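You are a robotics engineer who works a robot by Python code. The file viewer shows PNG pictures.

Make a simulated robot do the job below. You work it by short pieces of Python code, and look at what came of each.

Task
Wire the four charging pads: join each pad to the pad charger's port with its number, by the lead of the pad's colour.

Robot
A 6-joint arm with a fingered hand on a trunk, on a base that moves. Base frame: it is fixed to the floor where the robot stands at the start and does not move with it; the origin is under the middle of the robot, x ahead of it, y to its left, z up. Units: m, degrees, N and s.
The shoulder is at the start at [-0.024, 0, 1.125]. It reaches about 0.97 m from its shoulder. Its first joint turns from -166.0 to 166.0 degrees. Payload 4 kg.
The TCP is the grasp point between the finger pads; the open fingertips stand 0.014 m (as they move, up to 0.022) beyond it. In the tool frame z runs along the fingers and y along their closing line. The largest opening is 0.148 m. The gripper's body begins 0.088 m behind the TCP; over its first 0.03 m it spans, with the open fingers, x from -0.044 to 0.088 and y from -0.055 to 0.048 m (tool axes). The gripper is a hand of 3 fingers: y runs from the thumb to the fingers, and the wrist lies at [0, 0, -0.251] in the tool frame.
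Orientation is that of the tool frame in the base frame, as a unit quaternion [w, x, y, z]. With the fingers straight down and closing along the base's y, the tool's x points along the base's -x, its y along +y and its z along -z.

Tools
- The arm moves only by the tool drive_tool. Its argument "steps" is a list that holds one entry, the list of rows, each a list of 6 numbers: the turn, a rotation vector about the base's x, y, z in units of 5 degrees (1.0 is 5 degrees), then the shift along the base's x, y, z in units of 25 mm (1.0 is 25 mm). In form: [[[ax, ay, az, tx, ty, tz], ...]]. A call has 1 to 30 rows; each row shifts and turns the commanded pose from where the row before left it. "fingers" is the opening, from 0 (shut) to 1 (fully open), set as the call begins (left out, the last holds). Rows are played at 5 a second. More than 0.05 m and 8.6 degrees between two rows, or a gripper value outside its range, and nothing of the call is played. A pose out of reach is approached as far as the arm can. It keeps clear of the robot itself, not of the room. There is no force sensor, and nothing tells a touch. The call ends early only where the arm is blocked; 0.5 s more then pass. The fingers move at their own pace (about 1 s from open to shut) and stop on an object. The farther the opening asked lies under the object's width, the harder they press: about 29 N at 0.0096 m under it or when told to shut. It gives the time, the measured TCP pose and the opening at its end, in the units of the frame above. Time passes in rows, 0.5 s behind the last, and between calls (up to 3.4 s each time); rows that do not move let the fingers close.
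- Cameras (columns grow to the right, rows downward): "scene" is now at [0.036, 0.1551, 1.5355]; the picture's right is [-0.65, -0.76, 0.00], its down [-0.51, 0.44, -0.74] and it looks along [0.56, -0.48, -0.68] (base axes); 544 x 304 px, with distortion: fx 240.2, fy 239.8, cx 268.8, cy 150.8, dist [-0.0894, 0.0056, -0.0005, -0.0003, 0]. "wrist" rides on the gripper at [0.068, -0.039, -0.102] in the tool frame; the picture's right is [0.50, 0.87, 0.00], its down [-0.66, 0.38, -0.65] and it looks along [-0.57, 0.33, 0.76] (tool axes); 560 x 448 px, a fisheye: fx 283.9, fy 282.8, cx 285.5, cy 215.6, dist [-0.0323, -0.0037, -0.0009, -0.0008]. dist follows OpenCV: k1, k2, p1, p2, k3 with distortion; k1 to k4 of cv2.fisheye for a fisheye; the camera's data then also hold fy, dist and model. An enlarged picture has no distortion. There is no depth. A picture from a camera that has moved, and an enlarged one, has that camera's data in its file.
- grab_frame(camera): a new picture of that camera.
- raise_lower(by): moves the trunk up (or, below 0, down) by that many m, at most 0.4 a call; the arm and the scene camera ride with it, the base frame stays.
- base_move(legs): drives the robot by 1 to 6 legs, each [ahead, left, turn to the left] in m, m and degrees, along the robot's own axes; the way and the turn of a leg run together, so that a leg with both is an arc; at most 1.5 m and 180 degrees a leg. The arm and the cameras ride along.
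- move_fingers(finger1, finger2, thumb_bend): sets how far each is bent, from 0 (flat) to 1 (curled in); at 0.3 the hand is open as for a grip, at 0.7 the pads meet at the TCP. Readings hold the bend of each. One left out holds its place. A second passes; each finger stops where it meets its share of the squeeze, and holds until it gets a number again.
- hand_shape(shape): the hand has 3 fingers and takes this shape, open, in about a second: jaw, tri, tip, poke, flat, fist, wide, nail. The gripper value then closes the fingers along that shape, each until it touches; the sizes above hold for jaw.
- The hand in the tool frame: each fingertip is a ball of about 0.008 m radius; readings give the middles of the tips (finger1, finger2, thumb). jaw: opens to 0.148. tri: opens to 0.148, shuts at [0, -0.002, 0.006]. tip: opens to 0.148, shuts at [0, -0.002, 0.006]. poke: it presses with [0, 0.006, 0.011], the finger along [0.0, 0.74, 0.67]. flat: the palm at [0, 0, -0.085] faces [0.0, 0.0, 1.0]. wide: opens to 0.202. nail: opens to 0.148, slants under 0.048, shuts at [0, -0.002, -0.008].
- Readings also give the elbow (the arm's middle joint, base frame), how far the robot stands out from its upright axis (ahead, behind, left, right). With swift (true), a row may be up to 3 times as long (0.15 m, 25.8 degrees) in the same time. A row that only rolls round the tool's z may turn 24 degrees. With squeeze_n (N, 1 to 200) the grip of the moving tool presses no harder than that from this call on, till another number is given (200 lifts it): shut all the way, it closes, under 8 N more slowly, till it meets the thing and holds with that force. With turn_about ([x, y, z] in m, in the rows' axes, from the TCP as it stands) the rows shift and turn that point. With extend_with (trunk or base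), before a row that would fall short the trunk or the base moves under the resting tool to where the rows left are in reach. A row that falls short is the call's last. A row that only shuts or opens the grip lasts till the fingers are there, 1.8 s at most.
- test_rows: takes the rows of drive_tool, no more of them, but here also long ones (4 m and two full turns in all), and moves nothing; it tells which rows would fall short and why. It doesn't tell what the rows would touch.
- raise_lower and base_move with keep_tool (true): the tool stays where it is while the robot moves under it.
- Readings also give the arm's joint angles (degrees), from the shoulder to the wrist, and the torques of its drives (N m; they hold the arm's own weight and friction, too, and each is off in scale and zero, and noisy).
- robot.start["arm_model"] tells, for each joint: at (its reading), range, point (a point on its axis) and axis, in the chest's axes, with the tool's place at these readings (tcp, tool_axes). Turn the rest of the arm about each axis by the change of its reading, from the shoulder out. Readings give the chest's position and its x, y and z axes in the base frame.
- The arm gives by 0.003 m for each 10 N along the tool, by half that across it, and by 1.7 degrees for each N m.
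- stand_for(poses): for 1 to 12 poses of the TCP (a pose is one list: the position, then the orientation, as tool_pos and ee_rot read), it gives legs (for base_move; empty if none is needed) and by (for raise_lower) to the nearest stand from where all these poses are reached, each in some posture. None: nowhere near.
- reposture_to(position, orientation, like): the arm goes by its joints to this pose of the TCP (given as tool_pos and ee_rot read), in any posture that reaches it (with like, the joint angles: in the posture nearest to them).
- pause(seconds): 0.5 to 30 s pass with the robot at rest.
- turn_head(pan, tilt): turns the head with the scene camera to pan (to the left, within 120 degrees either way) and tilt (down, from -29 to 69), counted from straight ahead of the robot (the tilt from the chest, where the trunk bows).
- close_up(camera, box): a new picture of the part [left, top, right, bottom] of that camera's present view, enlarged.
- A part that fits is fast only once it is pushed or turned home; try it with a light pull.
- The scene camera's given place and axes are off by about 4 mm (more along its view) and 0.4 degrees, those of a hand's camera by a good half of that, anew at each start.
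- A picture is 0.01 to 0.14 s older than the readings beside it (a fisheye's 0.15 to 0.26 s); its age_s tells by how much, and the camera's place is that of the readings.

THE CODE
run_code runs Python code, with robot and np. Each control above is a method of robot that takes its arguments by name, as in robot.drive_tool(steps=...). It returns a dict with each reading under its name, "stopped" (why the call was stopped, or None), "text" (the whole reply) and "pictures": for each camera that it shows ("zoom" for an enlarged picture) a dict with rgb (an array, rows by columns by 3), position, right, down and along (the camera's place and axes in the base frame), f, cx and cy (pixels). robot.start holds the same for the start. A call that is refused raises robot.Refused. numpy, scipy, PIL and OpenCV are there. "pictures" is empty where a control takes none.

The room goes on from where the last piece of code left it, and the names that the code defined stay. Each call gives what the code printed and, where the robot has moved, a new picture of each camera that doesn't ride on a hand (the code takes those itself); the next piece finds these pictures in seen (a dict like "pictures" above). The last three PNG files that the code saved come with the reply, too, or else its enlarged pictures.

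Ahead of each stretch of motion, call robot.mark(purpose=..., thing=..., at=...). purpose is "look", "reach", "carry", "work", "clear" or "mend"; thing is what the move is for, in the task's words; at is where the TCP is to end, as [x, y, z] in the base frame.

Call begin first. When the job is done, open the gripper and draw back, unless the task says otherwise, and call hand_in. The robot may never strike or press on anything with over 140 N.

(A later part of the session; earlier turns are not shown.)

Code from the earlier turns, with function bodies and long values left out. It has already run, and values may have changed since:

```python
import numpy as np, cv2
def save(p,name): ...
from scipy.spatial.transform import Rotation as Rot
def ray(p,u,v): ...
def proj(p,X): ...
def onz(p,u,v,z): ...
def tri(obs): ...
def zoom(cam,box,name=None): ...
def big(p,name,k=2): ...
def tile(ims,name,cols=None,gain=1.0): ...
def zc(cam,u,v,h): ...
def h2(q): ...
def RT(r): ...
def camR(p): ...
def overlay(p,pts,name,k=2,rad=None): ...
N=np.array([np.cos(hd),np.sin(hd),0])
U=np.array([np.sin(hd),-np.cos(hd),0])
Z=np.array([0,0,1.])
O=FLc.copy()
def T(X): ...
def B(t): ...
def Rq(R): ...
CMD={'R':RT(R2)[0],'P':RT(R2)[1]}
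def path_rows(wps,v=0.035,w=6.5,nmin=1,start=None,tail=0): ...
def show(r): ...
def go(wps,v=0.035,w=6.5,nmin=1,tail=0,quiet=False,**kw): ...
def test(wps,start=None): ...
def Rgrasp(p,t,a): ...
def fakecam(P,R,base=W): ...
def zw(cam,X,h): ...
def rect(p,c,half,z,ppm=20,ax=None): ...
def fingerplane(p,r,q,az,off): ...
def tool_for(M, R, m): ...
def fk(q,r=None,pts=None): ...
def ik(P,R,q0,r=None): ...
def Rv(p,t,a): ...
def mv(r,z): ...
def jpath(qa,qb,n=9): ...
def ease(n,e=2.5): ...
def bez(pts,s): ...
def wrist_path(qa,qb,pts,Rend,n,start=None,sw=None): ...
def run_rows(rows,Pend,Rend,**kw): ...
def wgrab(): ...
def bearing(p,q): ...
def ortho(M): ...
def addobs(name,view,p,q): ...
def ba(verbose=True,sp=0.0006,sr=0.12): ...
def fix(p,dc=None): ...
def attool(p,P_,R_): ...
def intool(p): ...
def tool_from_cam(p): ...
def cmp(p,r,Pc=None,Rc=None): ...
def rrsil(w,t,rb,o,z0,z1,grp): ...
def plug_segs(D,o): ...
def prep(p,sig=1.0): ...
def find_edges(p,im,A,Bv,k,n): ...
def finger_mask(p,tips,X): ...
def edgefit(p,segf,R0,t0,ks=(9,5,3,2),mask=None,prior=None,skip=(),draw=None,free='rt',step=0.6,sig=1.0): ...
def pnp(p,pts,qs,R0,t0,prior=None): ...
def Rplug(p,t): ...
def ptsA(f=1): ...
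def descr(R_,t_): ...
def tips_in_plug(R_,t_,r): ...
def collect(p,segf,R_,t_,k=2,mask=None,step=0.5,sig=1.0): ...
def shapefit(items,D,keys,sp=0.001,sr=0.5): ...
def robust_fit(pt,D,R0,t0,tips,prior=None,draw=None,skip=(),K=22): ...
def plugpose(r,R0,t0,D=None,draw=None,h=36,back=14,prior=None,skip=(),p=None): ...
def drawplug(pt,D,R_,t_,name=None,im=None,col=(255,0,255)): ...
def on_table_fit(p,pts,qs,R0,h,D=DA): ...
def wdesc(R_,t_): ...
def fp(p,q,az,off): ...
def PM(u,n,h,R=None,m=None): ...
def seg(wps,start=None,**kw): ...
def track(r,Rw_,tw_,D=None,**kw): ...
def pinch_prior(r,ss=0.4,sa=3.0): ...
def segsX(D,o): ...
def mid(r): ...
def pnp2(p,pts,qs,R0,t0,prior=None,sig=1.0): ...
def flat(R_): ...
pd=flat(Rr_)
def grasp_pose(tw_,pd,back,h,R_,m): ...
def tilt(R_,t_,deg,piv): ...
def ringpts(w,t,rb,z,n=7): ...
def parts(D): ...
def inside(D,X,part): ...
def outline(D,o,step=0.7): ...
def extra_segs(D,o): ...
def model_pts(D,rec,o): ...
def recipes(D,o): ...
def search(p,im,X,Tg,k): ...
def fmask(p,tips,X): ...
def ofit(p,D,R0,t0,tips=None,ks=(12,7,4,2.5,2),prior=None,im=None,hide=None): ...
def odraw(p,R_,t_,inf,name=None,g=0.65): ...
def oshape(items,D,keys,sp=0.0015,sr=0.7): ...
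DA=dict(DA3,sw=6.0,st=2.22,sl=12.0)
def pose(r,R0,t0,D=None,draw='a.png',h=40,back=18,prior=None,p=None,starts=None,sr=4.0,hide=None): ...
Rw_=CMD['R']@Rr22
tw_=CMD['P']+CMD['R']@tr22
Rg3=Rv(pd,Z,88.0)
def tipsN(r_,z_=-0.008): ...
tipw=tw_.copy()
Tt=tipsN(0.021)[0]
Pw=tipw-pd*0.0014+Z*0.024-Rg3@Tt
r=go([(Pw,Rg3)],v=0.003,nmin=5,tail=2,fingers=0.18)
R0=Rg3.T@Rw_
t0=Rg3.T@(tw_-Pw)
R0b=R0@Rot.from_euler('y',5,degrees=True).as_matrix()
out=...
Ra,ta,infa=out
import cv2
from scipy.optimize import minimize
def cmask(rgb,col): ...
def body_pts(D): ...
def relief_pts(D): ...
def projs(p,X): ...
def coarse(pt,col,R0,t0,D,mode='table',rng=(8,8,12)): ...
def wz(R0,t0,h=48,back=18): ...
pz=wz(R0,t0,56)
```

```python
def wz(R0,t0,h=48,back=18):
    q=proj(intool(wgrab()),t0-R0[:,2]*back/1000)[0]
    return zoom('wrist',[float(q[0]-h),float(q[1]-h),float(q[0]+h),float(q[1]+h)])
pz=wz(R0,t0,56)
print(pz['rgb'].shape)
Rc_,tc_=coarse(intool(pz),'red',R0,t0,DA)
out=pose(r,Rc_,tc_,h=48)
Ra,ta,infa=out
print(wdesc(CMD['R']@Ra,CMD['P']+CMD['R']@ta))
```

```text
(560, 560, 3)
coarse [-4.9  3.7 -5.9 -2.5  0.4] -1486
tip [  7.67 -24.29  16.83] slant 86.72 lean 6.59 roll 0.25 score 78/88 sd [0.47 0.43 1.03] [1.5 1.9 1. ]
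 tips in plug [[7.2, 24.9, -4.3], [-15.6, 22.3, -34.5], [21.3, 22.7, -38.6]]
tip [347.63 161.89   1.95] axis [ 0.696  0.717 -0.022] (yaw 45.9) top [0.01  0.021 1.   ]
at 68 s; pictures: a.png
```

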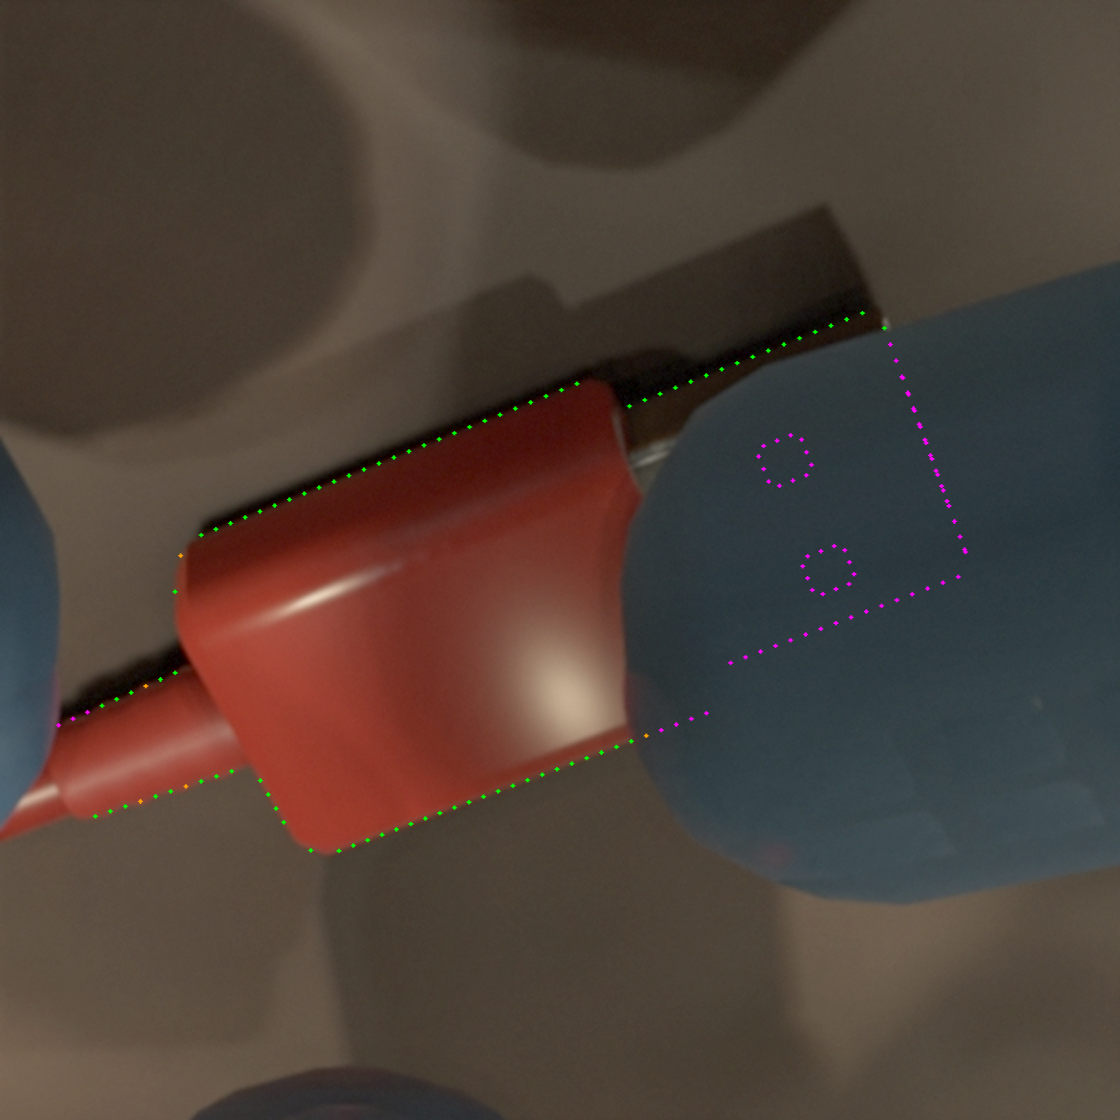

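```python
def table_prior(r,hc,sh=0.8,sa=0.7,back=20):
    Rm=RT(r)[0] if RT(r)[0].shape==(3,3) else RT(r)[1]
    up=Rm.T@Z; Pc,Rc=CMD['P'].copy(),CMD['R'].copy()
    def f(R_,t_):
        c=Pc+Rc@(t_-R_[:,2]*back/1000)
        return np.array([np.degrees(R_[:,0]@up)/sa,np.degrees(R_[:,2]@up)/sa,((c[2]-O[2])*1000-hc)/sh])
    return f
out=pose(r,Ra,ta,h=48,prior=table_prior(r,3.0),draw=None)
Ra,ta,infa=out
Rw_=CMD['R']@Ra; tw_=CMD['P']+CMD['R']@ta
print(wdesc(Rw_,tw_))
pd=Rw_[:,2]*[1,1,0]; pd/=np.linalg.norm(pd)
hb=(tw_-Rw_[:,2]*0.02)[2]; tipw=np.array([tw_[0],tw_[1],hb])
Rg3=Rv(pd,Z,88.0)
Tt=tipsN(0.0217,-0.0079)[0]
Pw=tipw-pd*0.0016+Z*0.0072-Rg3@Tt
Pm=Pw+Z*0.009
print(T(Pw),T(CMD['P']))
robot.mark(purpose='mend',thing='red lead, wide plug',at=Pw.tolist())
r=go([(Pm,Rg3),(Pw,Rg3)],v=0.004,tail=1)
Rp0=Rg3.T@Rplug(pd,Z); tp0=Rg3.T@(tipw-Pw-Z*0.002)
Rt0,tt0=tilt(Rp0,tp0,7,[0,-0.00393,-0.012])
out=pose(r,Rt0,tt0)
```

```text
tip [  7.38 -24.38  16.34] slant 87.46 lean 6.14 roll 0.06 score 76/87 sd [0.22 0.17 0.43] [0.6 0.7 0.4]
 tips in plug [[7.0, 24.4, -4.0], [-15.5, 22.4, -34.4], [21.4, 22.6, -38.2]]
tip [347.44 162.13   2.44] axis [ 0.691  0.723 -0.009] (yaw 46.3) top [0.005 0.008 1.   ]
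[0.3315 0.1455 0.0012] [0.3264 0.1468 0.0179]
t 70.0 tcp(T) [333.8176 146.7841   4.2   ] err mm(T) [2.2706 1.2982 3.0244] rot err [ 0.207  -0.2916  0.0539] stopped None
 bend [0.69, 0.67, 0.56] tips [[0.0185, 0.0107, -0.0086], [-0.0186, 0.0113, -0.0076], [0.0001, -0.0207, -0.0078]] 
 q [9.9, 42.6, 0.0, 100.5, 0.0, 27.4, 93.6] tau [1.01, -19.04, 0.24, -2.53, 0.01, 0.06, -0.01]
tip [ -0.25 -23.01   3.05] slant 79.63 lean 0.40 roll -0.39 score 74/91 sd [0.5  0.38 0.95] [1.  1.8 0.6]
 tips in plug [[-0.2, 11.2, -3.7], [-19.5, 4.6, -34.7], [17.5, 4.6, -34.8]]
at 70 s; pictures: scene, a.png
```

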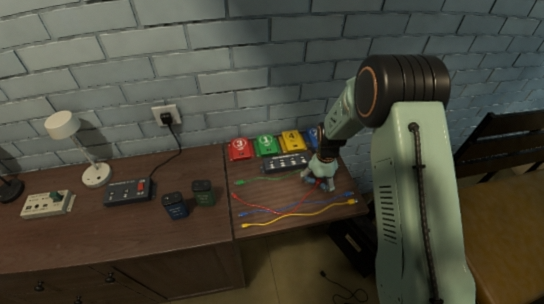

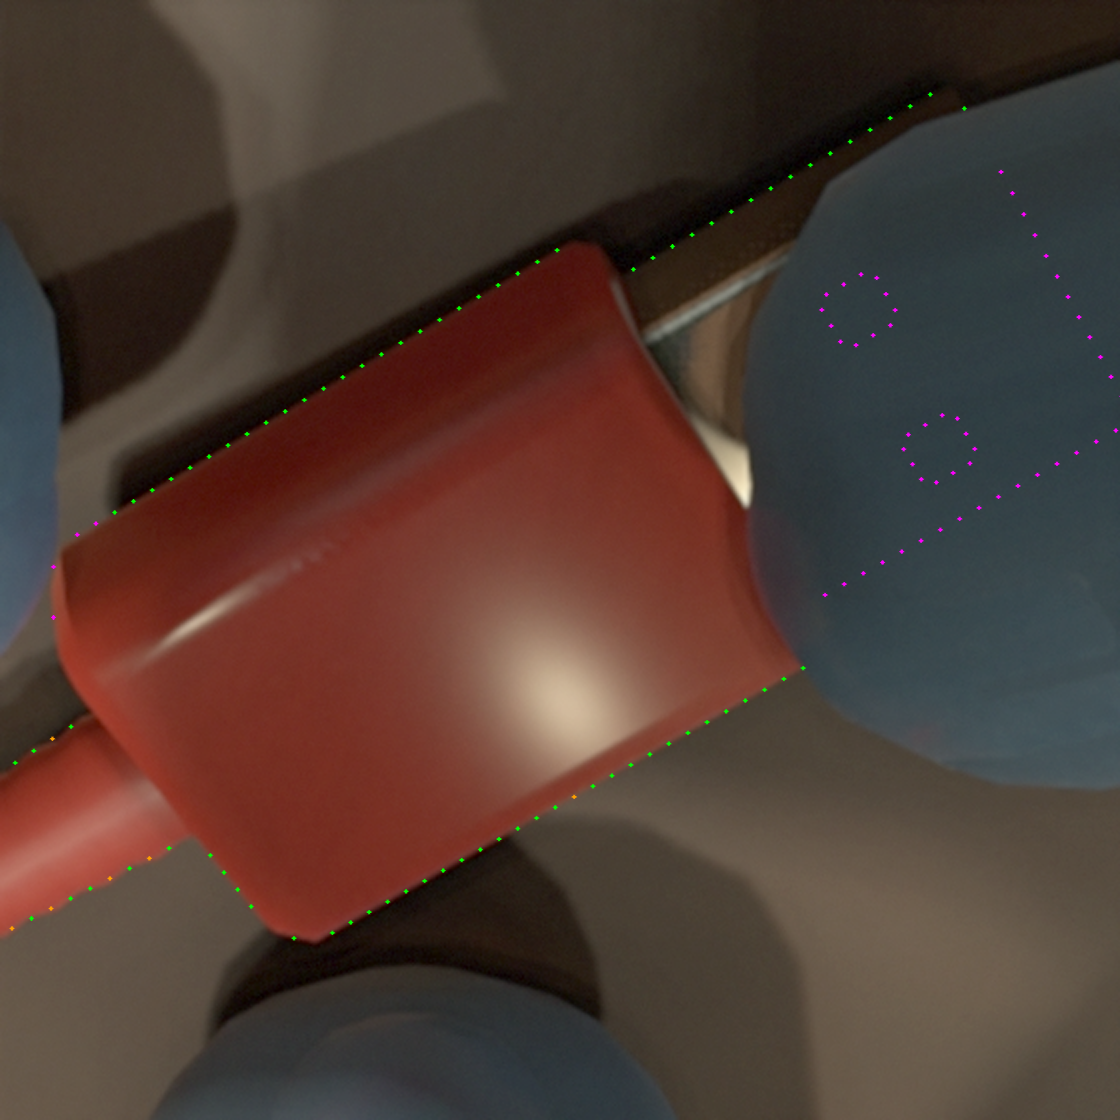

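```python
Ra,ta,infa=out
Rw0=CMD['R']@Ra; tw0=CMD['P']+CMD['R']@ta; print(wdesc(Rw0,tw0))
P3=CMD['P']+pd*0.006
robot.mark(purpose='work',thing='red lead, wide plug',at=P3.tolist())
r=go([(P3,Rg3)],v=0.002,tail=1)
pz=wz(Ra,ta,56)
Rc_,tc_=coarse(intool(pz),'red',Ra,ta,DA,mode='free',rng=(2,7,5,25,6))
out=pose(r,Rc_,tc_,h=48)
print(wdesc(CMD['R']@out[0],CMD['P']+CMD['R']@out[1]))
```

```text
tip [347.32 162.37  -1.07] axis [ 0.688  0.711 -0.146] (yaw 45.9) top [0.106 0.101 0.989]
t 71.7 tcp(T) [336.4629 150.1025   3.2   ] err mm(T) [0.7718 0.2778 2.0244] rot err [ 0.207  -0.2916  0.0539] stopped None
 bend [0.68, 0.67, 0.56] tips [[0.0184, 0.0108, -0.0075], [-0.0186, 0.0113, -0.0076], [0.0001, -0.0207, -0.0078]] 
 q [10.2, 43.0, 0.0, 99.7, 0.1, 27.9, 93.3] tau [1.97, -19.48, 0.31, -3.31, -0.09, -0.38, -0.08]
coarse [-0.2 -4.4 -2.6  5.3 -1.3] -2080
tip [  0.08 -18.85   3.57] slant 78.77 lean 0.88 roll 0.02 score 77/96 sd [0.42 0.26 0.7 ] [0.9 1.3 0.4]
 tips in plug [[-0.1, 11.3, 0.3], [-19.5, 5.2, -30.6], [17.6, 5.5, -31.0]]
tip [348.84 163.48  -1.73] axis [ 0.693  0.703 -0.16 ] (yaw 45.4) top [0.111 0.116 0.987]
at 72 s; pictures: scene, a.png
```

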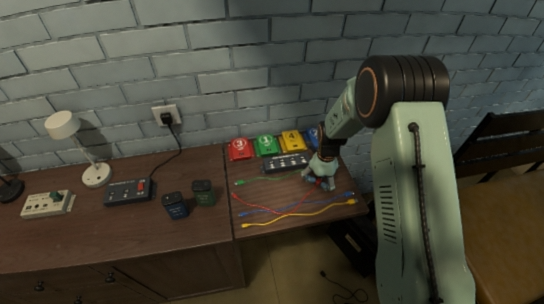

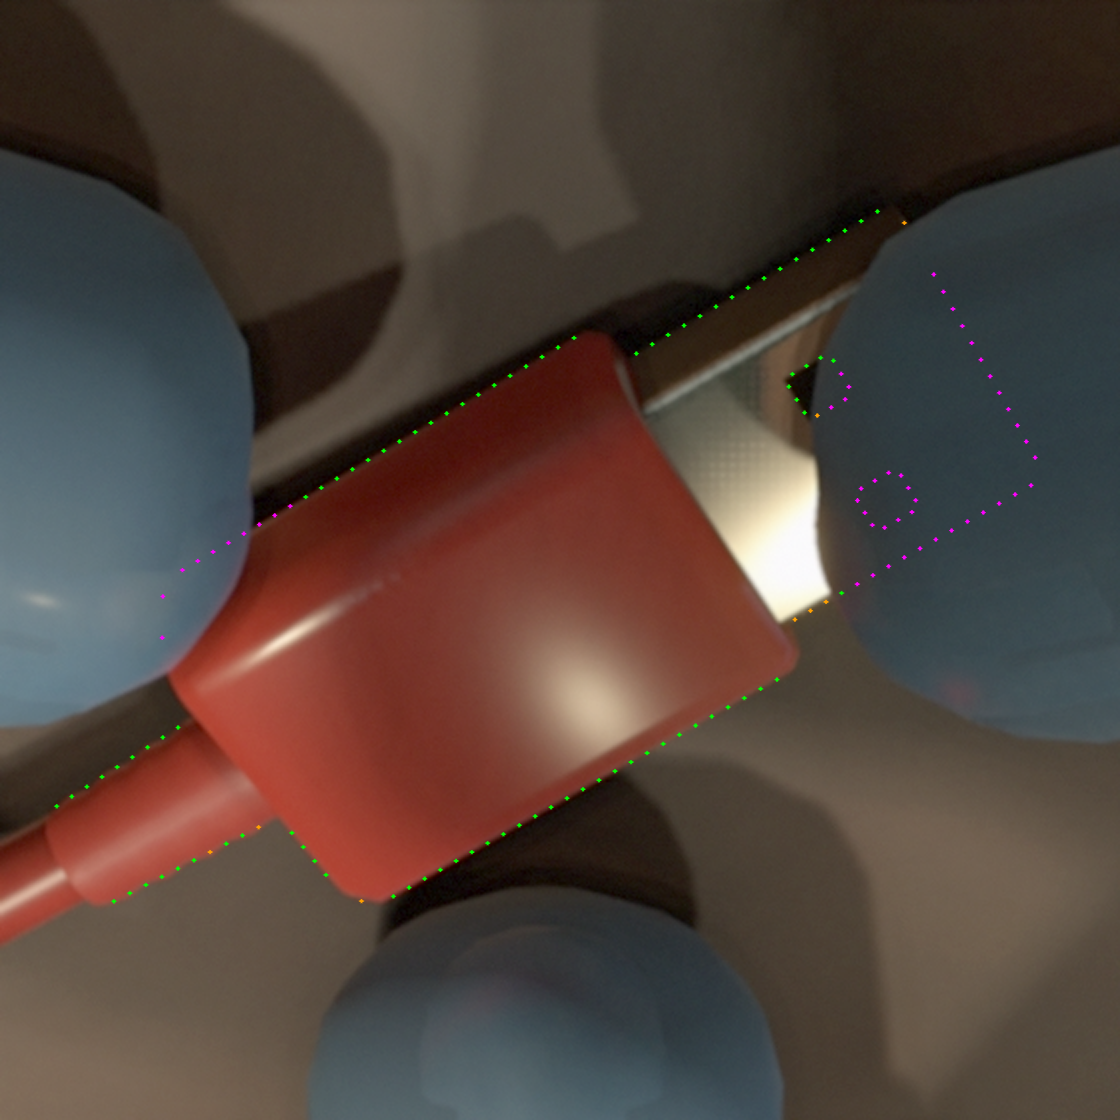

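```python
Ra,ta,infa=out
sd_=np.cross(Z,pd); print(sd_@(CMD['R']@Ra[:,0]))
Tw=CMD['P']+CMD['R']@Tt
Rg4=Rv(pd,Z,83.3)
P4=Tw+sd_*0.0009-Rg4@Tt
robot.mark(purpose='mend',thing='red lead, wide plug',at=P4.tolist())
r=go([(P4,Rg4)],v=0.002,w=2.5,tail=1)
Rq_=Rg4.T@Rg3@Ra; tq_=Rg4.T@(P3+Rg3@ta-P4)
out=pose(r,Rq_,tq_,h=48,draw='b.png')
Ra,ta,infa=out
r=go([(P4,Rg4)],fingers=0.0,squeeze_n=5)
out=pose(r,Ra,ta,h=48)
```

```text
0.9998823201737711
t 72.9 tcp(T) [338.2056 150.217    2.9   ] err mm(T) [ 2.6258 -0.7941  3.4496] rot err [ 0.4576 -0.0338 -0.0992] stopped None
 bend [0.67, 0.67, 0.56] tips [[0.0188, 0.0114, -0.008], [-0.0186, 0.0113, -0.0076], [0.0001, -0.0207, -0.0078]] 
 q [9.1, 41.9, 0.0, 103.2, -7.3, 21.5, 101.4] tau [1.72, -18.77, 0.58, -3.45, -0.09, -0.27, -0.08]
tip [ -0.16 -17.51   3.23] slant 74.94 lean 0.23 roll 0.07 score 86/107 sd [0.32 0.2  0.52] [0.7 1.  0.5]
 tips in plug [[-0.6, 12.0, 1.4], [-19.4, 3.2, -29.7], [17.7, 3.5, -29.8]]
t 73.8 tcp(T) [337.4856 150.5198   2.8   ] err mm(T) [ 1.9059 -0.4914  3.3496] rot err [ 0.4576 -0.0338 -0.0992] stopped None
 bend [0.72, 0.7, 0.58] tips [[0.0132, 0.0073, -0.0089], [-0.0145, 0.0092, -0.0067], [0.0001, -0.0193, -0.0072]] 
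 q [9.1, 41.9, 0.0, 103.1, -7.3, 21.6, 101.2] tau [1.14, -17.2, 0.56, -2.16, 0.26, 0.32, -0.07]
tip [ -0.45 -16.09   2.86] slant 75.61 lean -0.06 roll -1.08 score 56/78 sd [0.69 0.44 1.16] [1.3 2.3 0.7]
 tips in plug [[0.0, 11.1, -3.9], [-15.6, 3.6, -25.7], [16.4, 3.1, -27.3]]
at 74 s; pictures: scene, b.png, a.png
```

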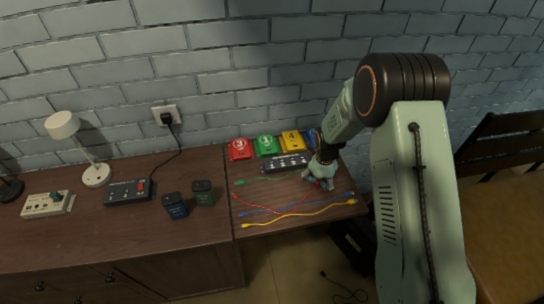

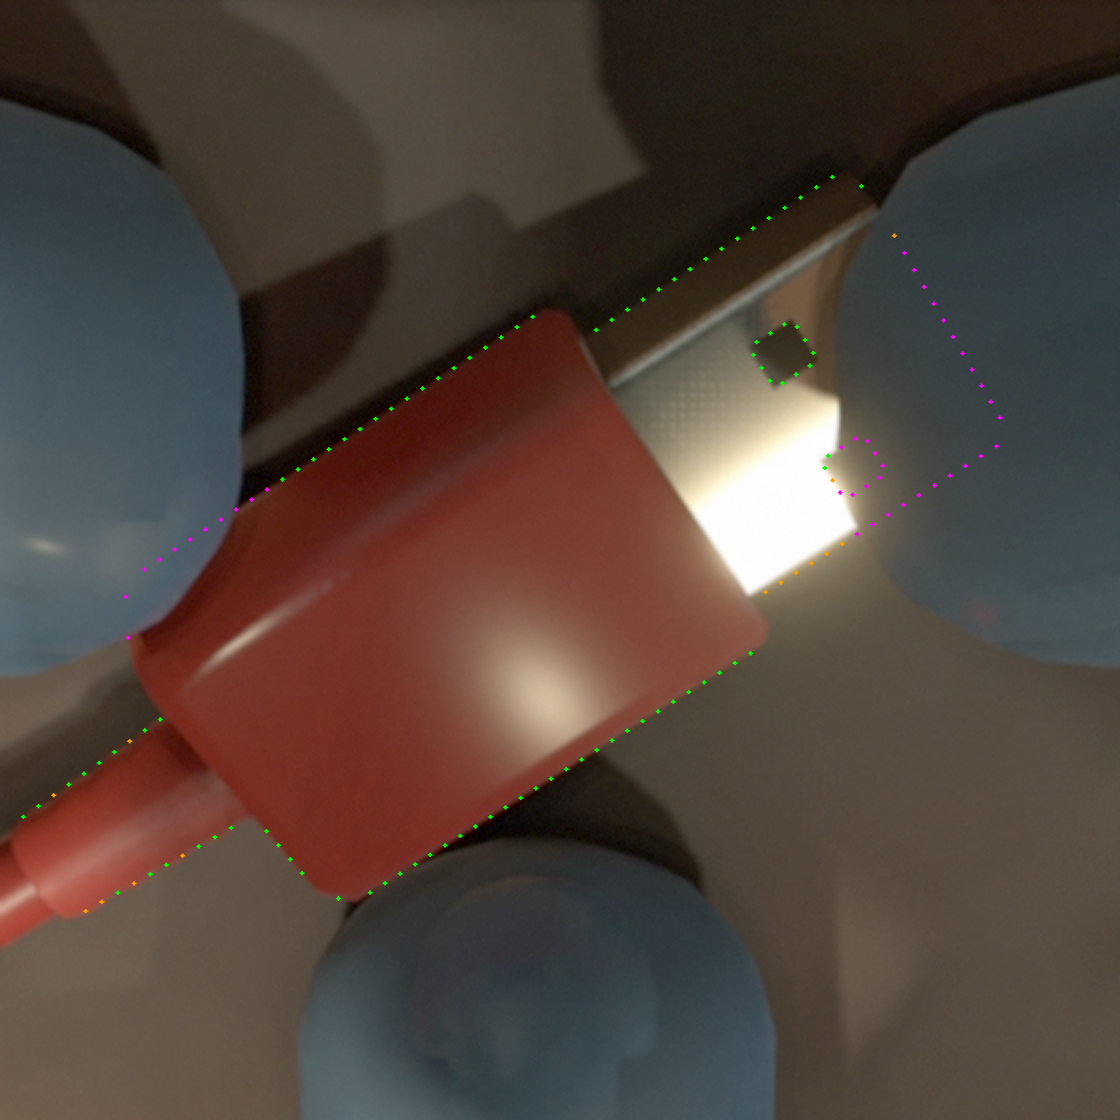

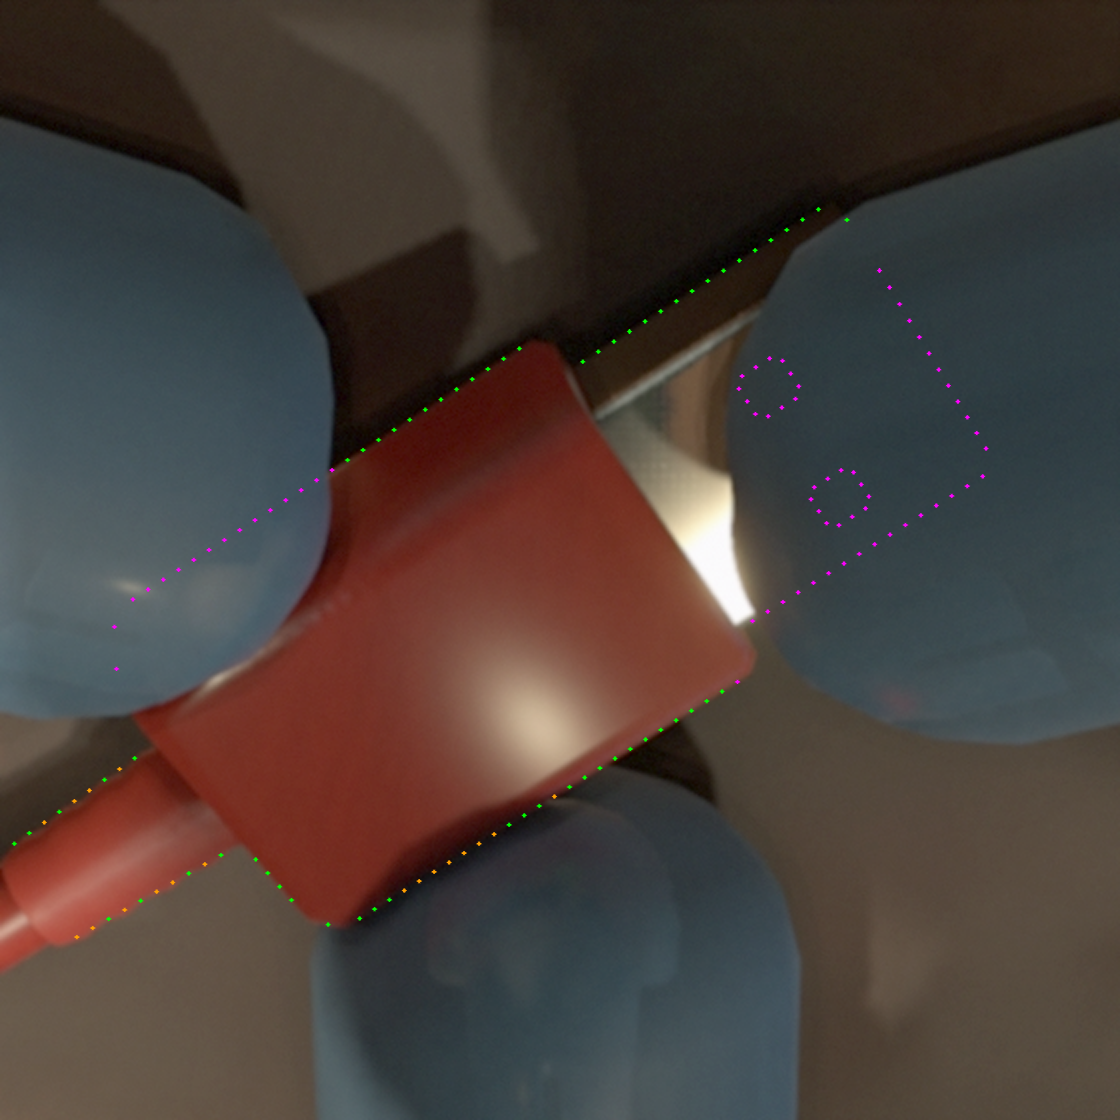

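```python
Ra,ta,infa=out
P5=P4+Z*0.0035; P6=P4+Z*0.022
robot.mark(purpose='carry',thing='red lead, wide plug',at=P6.tolist())
rows=seg([([(P5,Rg4)],0.0015,2),([(P6,Rg4)],0.005,1)])
print(len(rows))
r=run_rows(rows,P6,Rg4)
pz=wz(Ra,ta,56); big(pz,'b.png',2)
Rc_,tc_=coarse(intool(pz),'red',Ra,ta,DA,mode='free',rng=(3,7,6,40,12))
out=pose(r,Rc_,tc_,h=48)
```

```text
2
Traceback (most recent call last):
  File "code88", line 7, in <module>
    r=run_rows(rows,P6,Rg4)
  File "code27", line 2, in run_rows
    r=robot.drive_tool(steps=[rows],**kw)
Refused: a row must be a list of 6 entries
at 74 s; pictures: none, as the robot has not moved
```

```python
print(type(rows[0]),len(rows[0]),type(rows[1]))
rws=rows[0]; print(np.round(np.array(rws)[:,5]*25,2))
r=run_rows(rws,P6,Rg4)
pz=wz(Ra,ta,56); big(pz,'b.png',2)
Rc_,tc_=coarse(intool(pz),'red',Ra,ta,DA,mode='free',rng=(3,7,6,40,12))
out=pose(r,Rc_,tc_,h=48)
```

```text
<class 'list'> 13 <class 'tuple'>
[0.55 1.2  1.2  0.55 0.   0.   1.62 3.56 4.06 4.06 3.56 1.62 0.  ]
t 76.6 tcp(T) [336.2053 149.9192  22.8   ] err mm(T) [ 0.6255 -1.0919  1.3496] rot err [ 0.2197 -0.0431  0.0319] stopped None
 bend [0.74, 0.71, 0.58] tips [[0.0092, 0.0055, -0.0101], [-0.0125, 0.0094, -0.008], [-0.0003, -0.0171, -0.0078]] 
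 q [9.0, 39.5, 0.0, 103.5, -6.5, 23.8, 100.5] tau [1.91, -20.64, 0.01, -4.92, -0.07, -0.36, -0.08]
coarse [-1.1 -0.6  1.7 -7.5 -3.4] -1331
tip [ -0.43 -15.64   1.96] slant 83.36 lean -1.23 roll -0.54 score 34/53 sd [0.83 0.63 1.61] [2.  2.7 0.9]
 tips in plug [[-0.3, 11.4, -6.3], [-14.3, 7.5, -23.1], [14.8, 6.7, -25.1]]
at 77 s; pictures: scene, b.png, a.png
```

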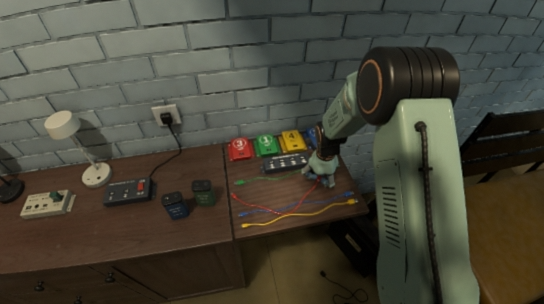

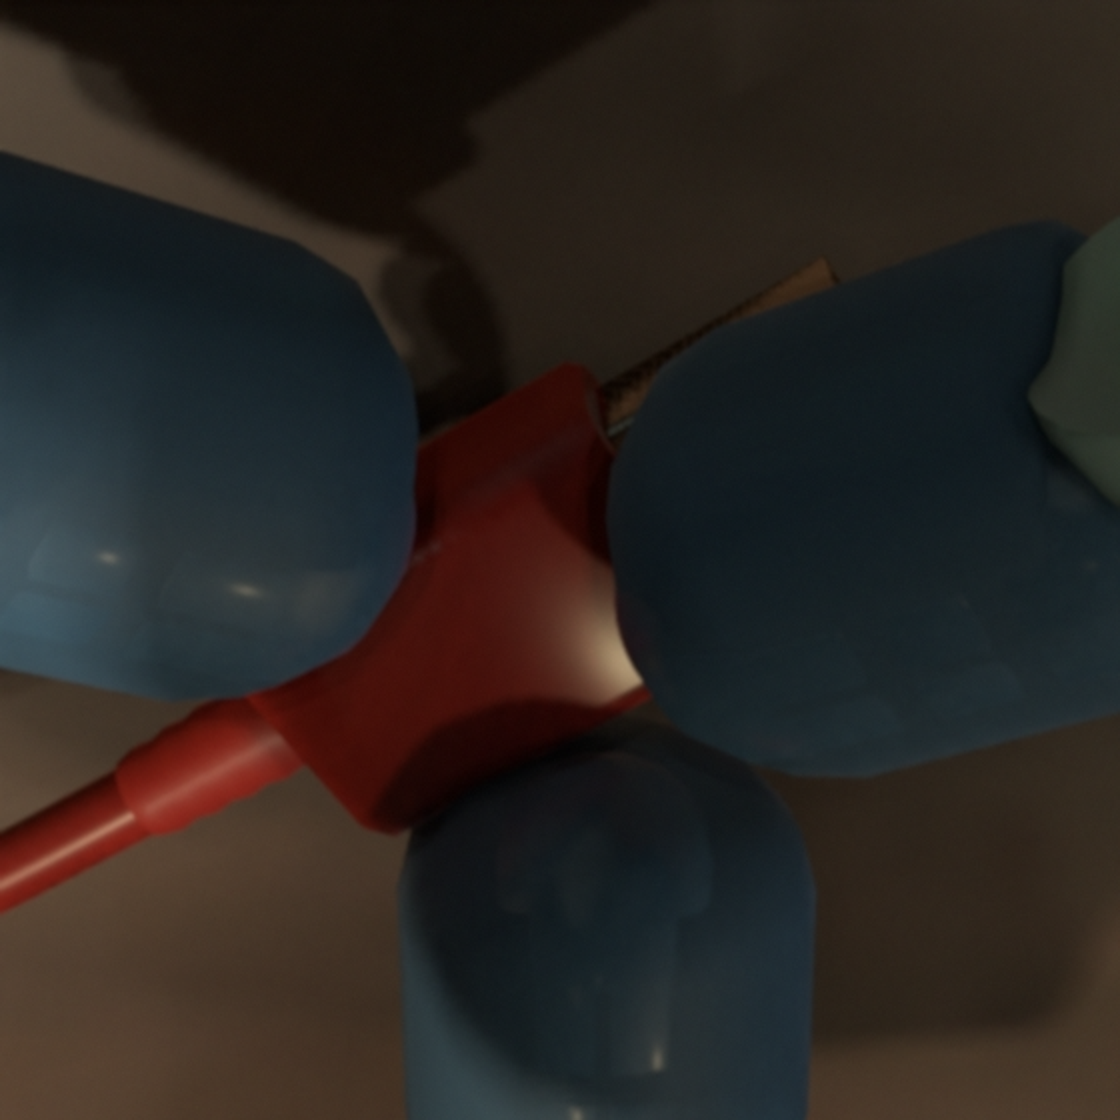

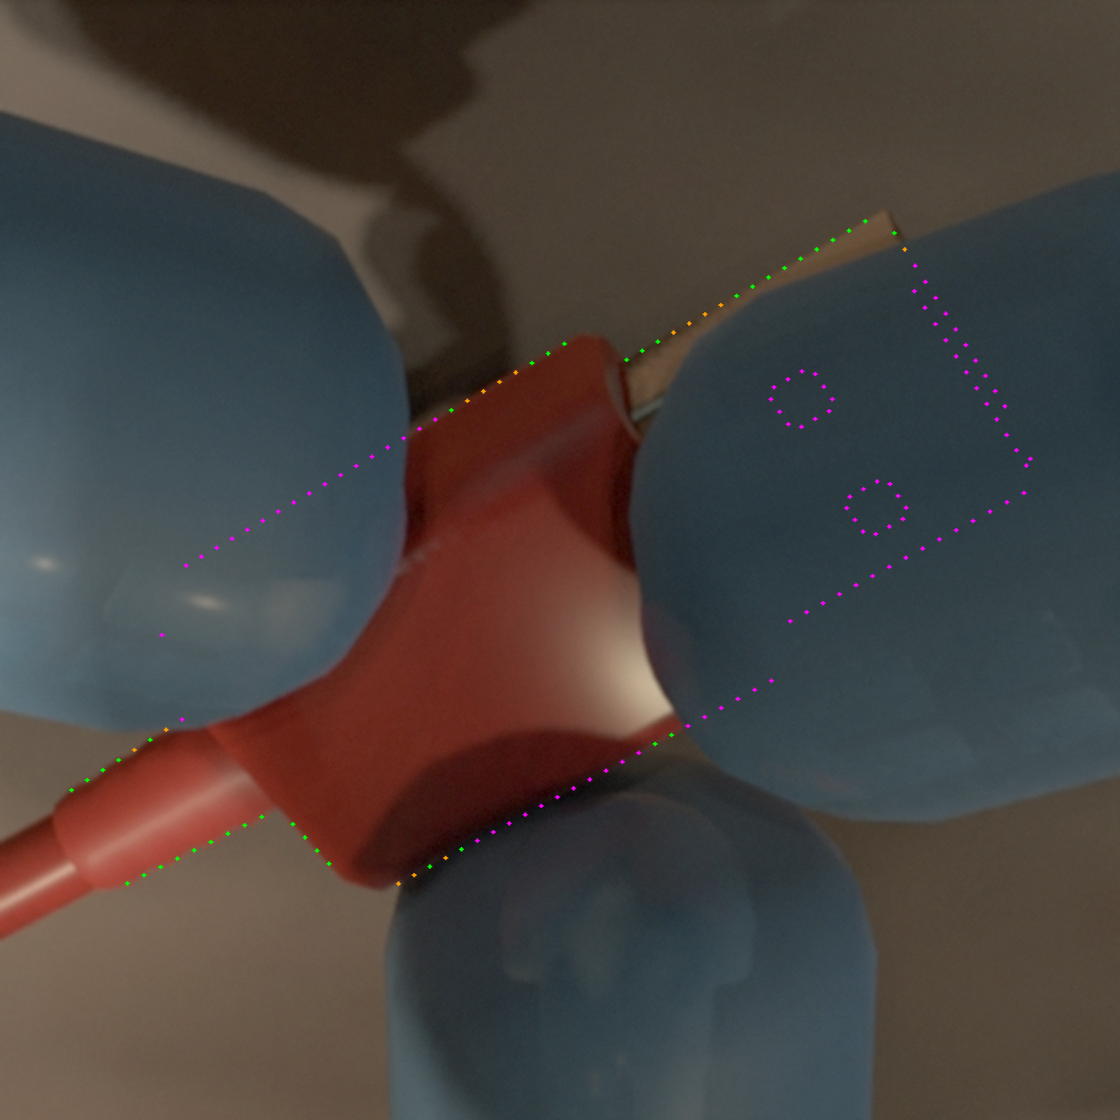

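```python
Ra,ta,infa=out
g=robot.grab_frame(camera='wrist'); print({k:v for k,v in g.items() if k in('t','fingertips')}, g['text'][:200])
Rpin=Rv(N,Z,88.0)
Tr=np.array(r['fingertips'][0])
def pin_pose(u,n_tip,hT,R_,ta,Tr):
    P_=B([u/1000,n_tip/1000,0])-R_@ta
    P_[2]=O[2]+hT/1000-(R_@Tr)[2]
    return P_
Ppin=pin_pose(260,229.5,45.6,Rpin,ta,Tr); Ph=Ppin+Z*0.010
print(T(Ppin),T(Ph))
Pv=B([0.305,0.172,0.044]); Rmid=Rv(U*np.cos(np.radians(66))+N*np.sin(np.radians(66)),Z,85.5)
test([(Pv,Rmid),(Ph,Rpin)])
print(len(path_rows([(Pv,Rmid),(Ph,Rpin)],v=0.018,w=7)))
```

```text
{} taken
[0.2604 0.2138 0.0351] [0.2604 0.2138 0.0451]
every row is in reach
fingertips at the last pose, as now bent (base frame): [[0.711, -0.403, 0.856], [0.691, -0.412, 0.854], [0.698, -0.384, 0.853]]
8
at 77 s; pictures: scene
```

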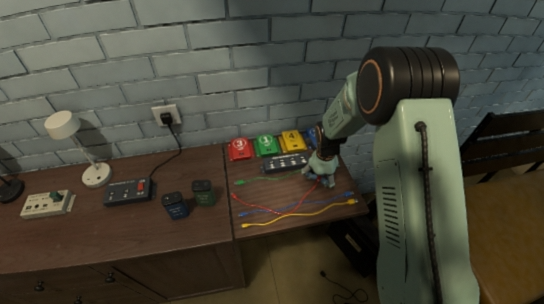

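```python
robot.mark(purpose='carry',thing='red lead, wide plug',at=Ph.tolist())
r=go([(Pv,Rmid),(Ph,Rpin)],v=0.018,w=7,tail=1,squeeze_n=3.5)
pw=wgrab(); big(pw,'c.png',2)
pz=wz(Ra,ta,110); big(pz,'b.png',2)
out=pose(r,Ra,ta,h=48)
```

```text
t 78.5 tcp(T) [261.2732 212.0249  46.3   ] err mm(T) [ 0.8455 -1.7773  1.1679] rot err [0.0157 0.2497 0.1025] stopped None
 bend [0.74, 0.71, 0.58] tips [[0.0102, 0.0048, -0.0097], [-0.0134, 0.0084, -0.0079], [-0.0005, -0.0183, -0.0078]] 
 q [2.5, 43.6, 0.0, 87.4, 1.1, 39.4, 56.5] tau [1.28, -23.53, 0.17, -5.87, 0.05, -0.22, -0.13]
tip [  0.04 -14.69   2.84] slant 83.95 lean -0.66 roll 1.10 score 38/52 sd [0.81 0.58 1.41] [2.7 2.7 1.4]
 tips in plug [[0.8, 12.1, -4.7], [-13.8, 8.1, -23.3], [15.8, 8.3, -25.1]]
at 79 s; pictures: scene, c.png, b.png, a.png
```

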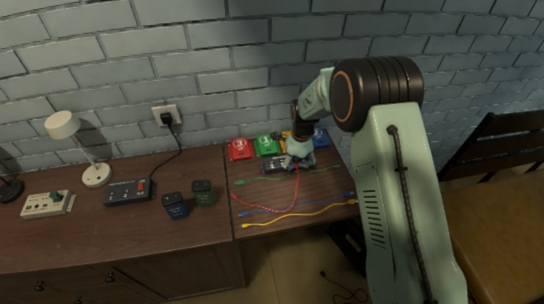

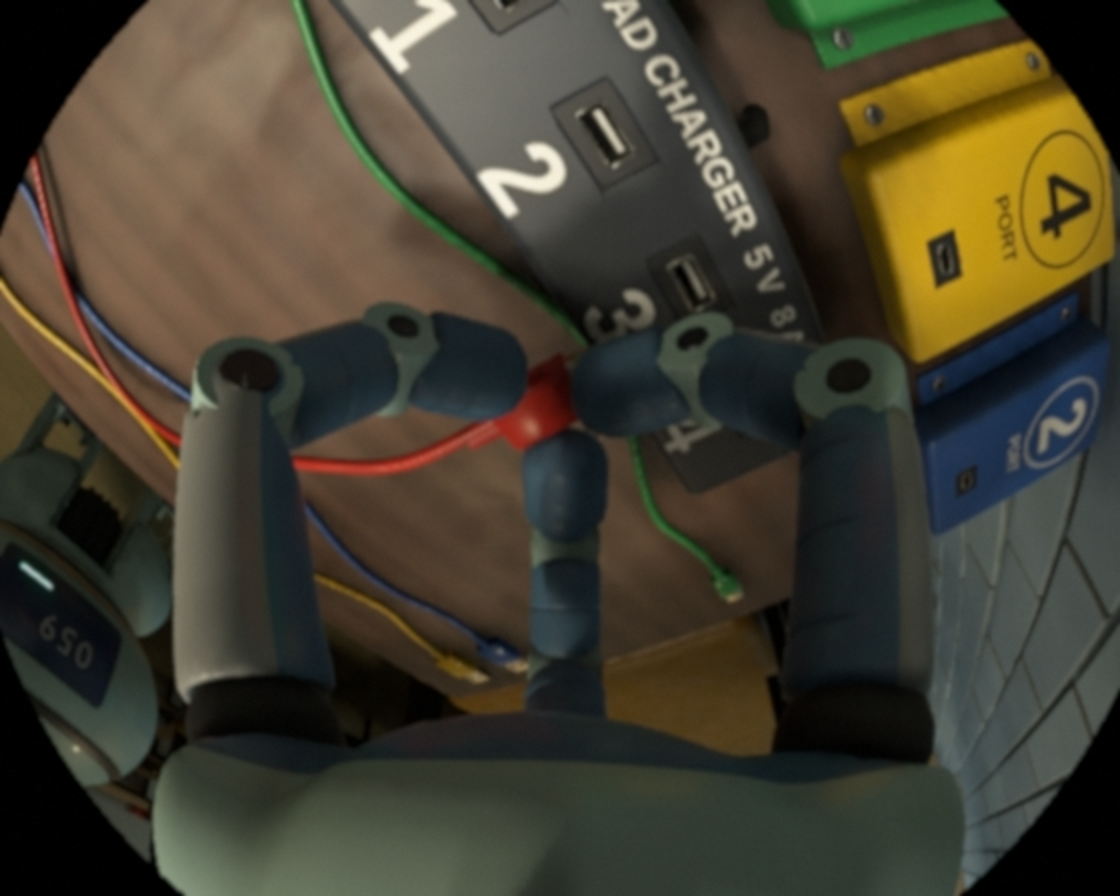

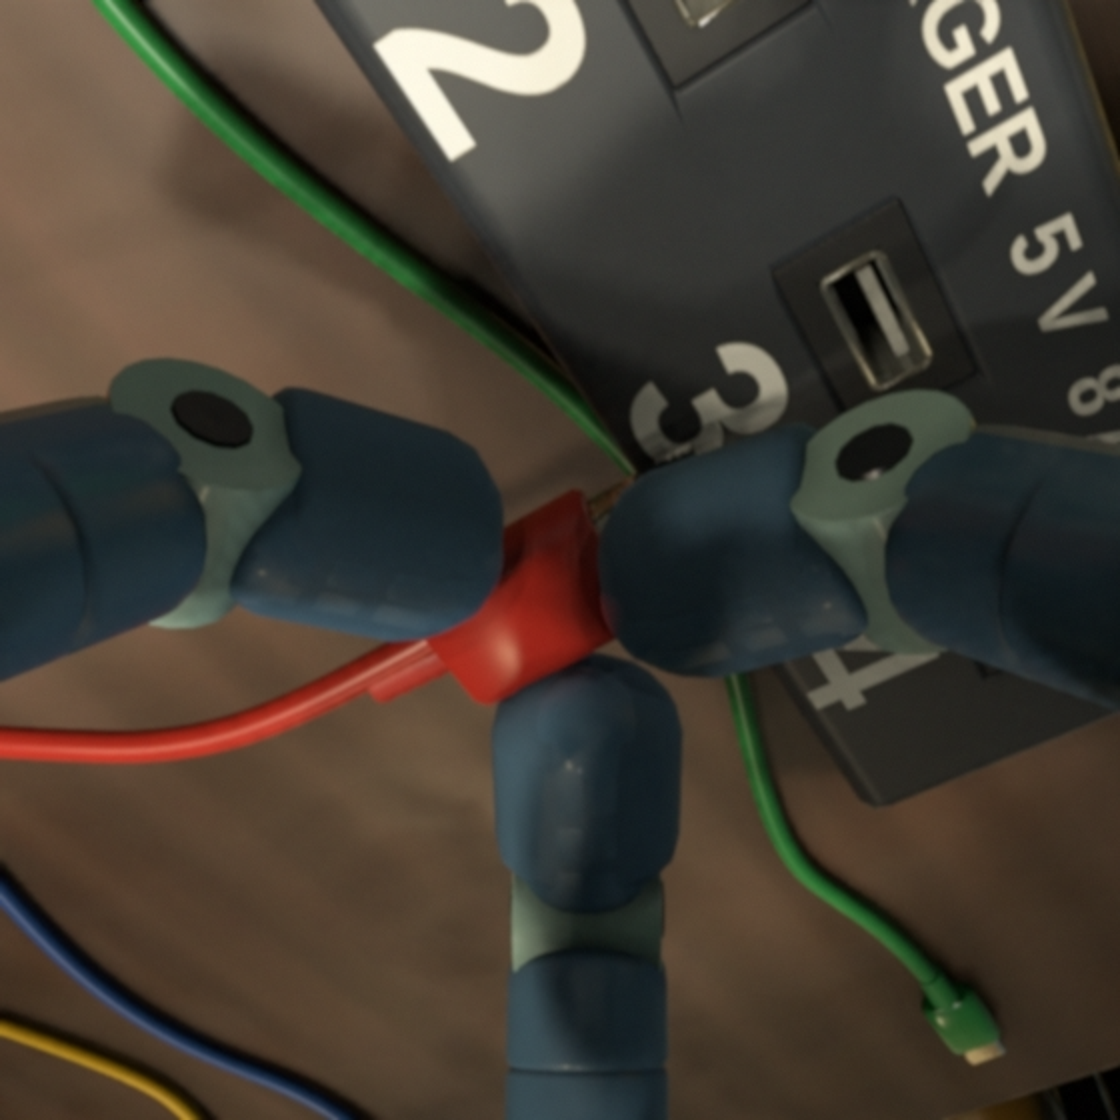

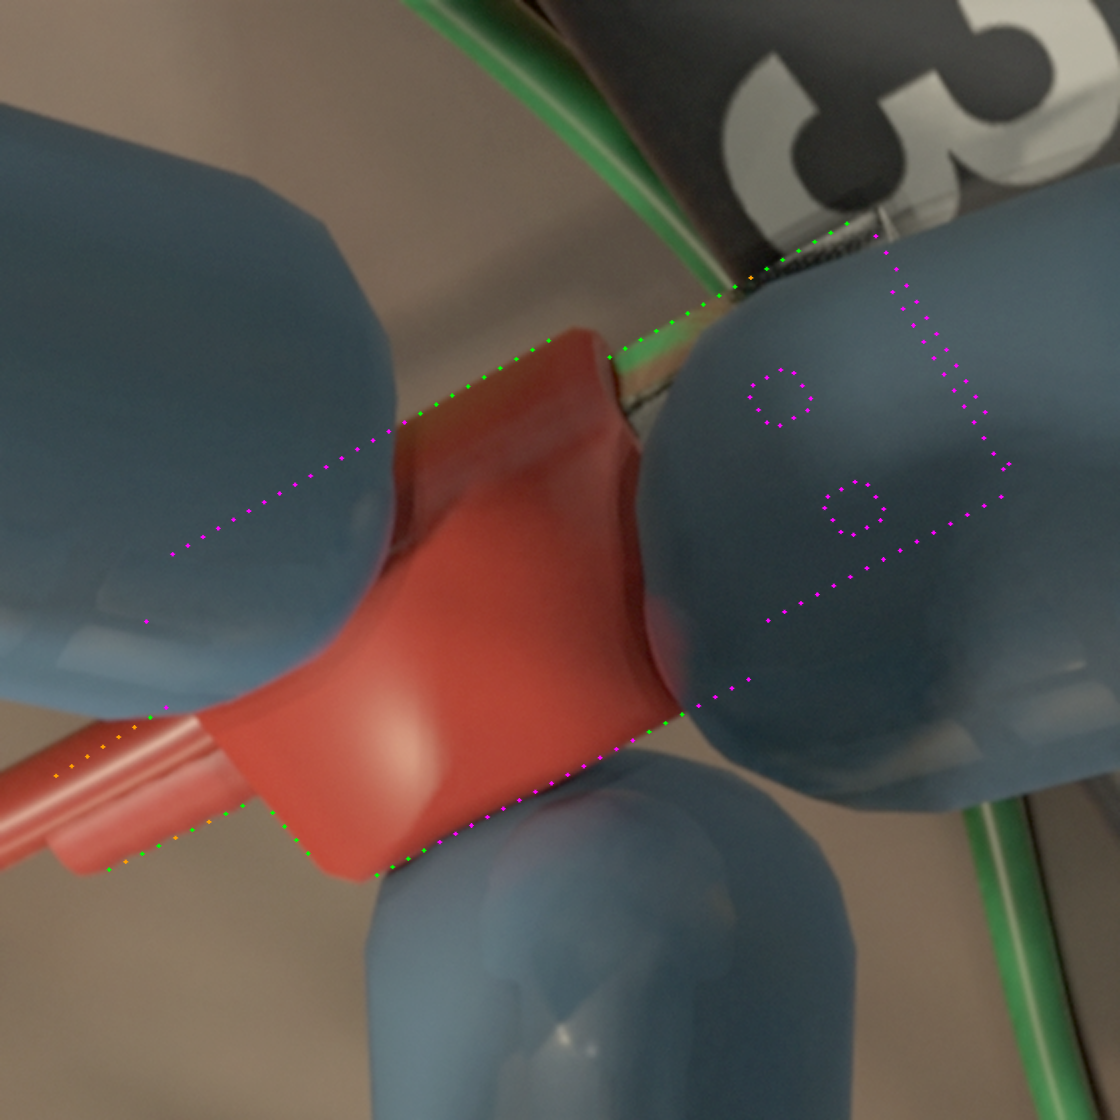

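```python
Ra,ta,infa=out
rH=r; CH=(CMD['P'].copy(),CMD['R'].copy())
z3=zc('wrist',345,142,24); z2=zc('wrist',302,67,30)
big(z3,'a.png',2); big(z2,'b.png',2)
for z in (z3,z2):
    pc=attool(intool(z),*CH)
    print(pc['rgb'].shape, z['f'], z['cx'], z['cy'])
pcz=attool(intool(pz),*CH)
for q in [(770,267),(897,198),(977,370),(820,283),(877,250),(937,357),(875,392),(677,87),(812,8),(320,0),(520,330),(878,805)]:
    print(q,np.round(T(onz(pcz,q[0]/2-0.25,q[1]/2-0.25,O[2]+0.0335))*1000,1))
```

```text
(560, 560, 3) 2089.1 -186.2 856.8
(560, 560, 3) 1830.8 151.9 1381.9
(770, 267) [245.5 242.8  33.5]
(897, 198) [245.5 255.7  33.5]
(977, 370) [266.1 256.5  33.5]
(820, 283) [249.4 246.3  33.5]
(877, 250) [249.2 252.3  33.5]
(937, 357) [262.6 253.4  33.5]
(875, 392) [263.1 246.6  33.5]
(677, 87) [226.7 242.6  33.5]
(812, 8) [226.9 255.3  33.5]
(320, 0) [205.7 220.2  33.5]
(520, 330) [238.8 218.9  33.5]
(878, 805) [320.9 224.   33.5]
at 79 s; pictures: a.png, b.png
```

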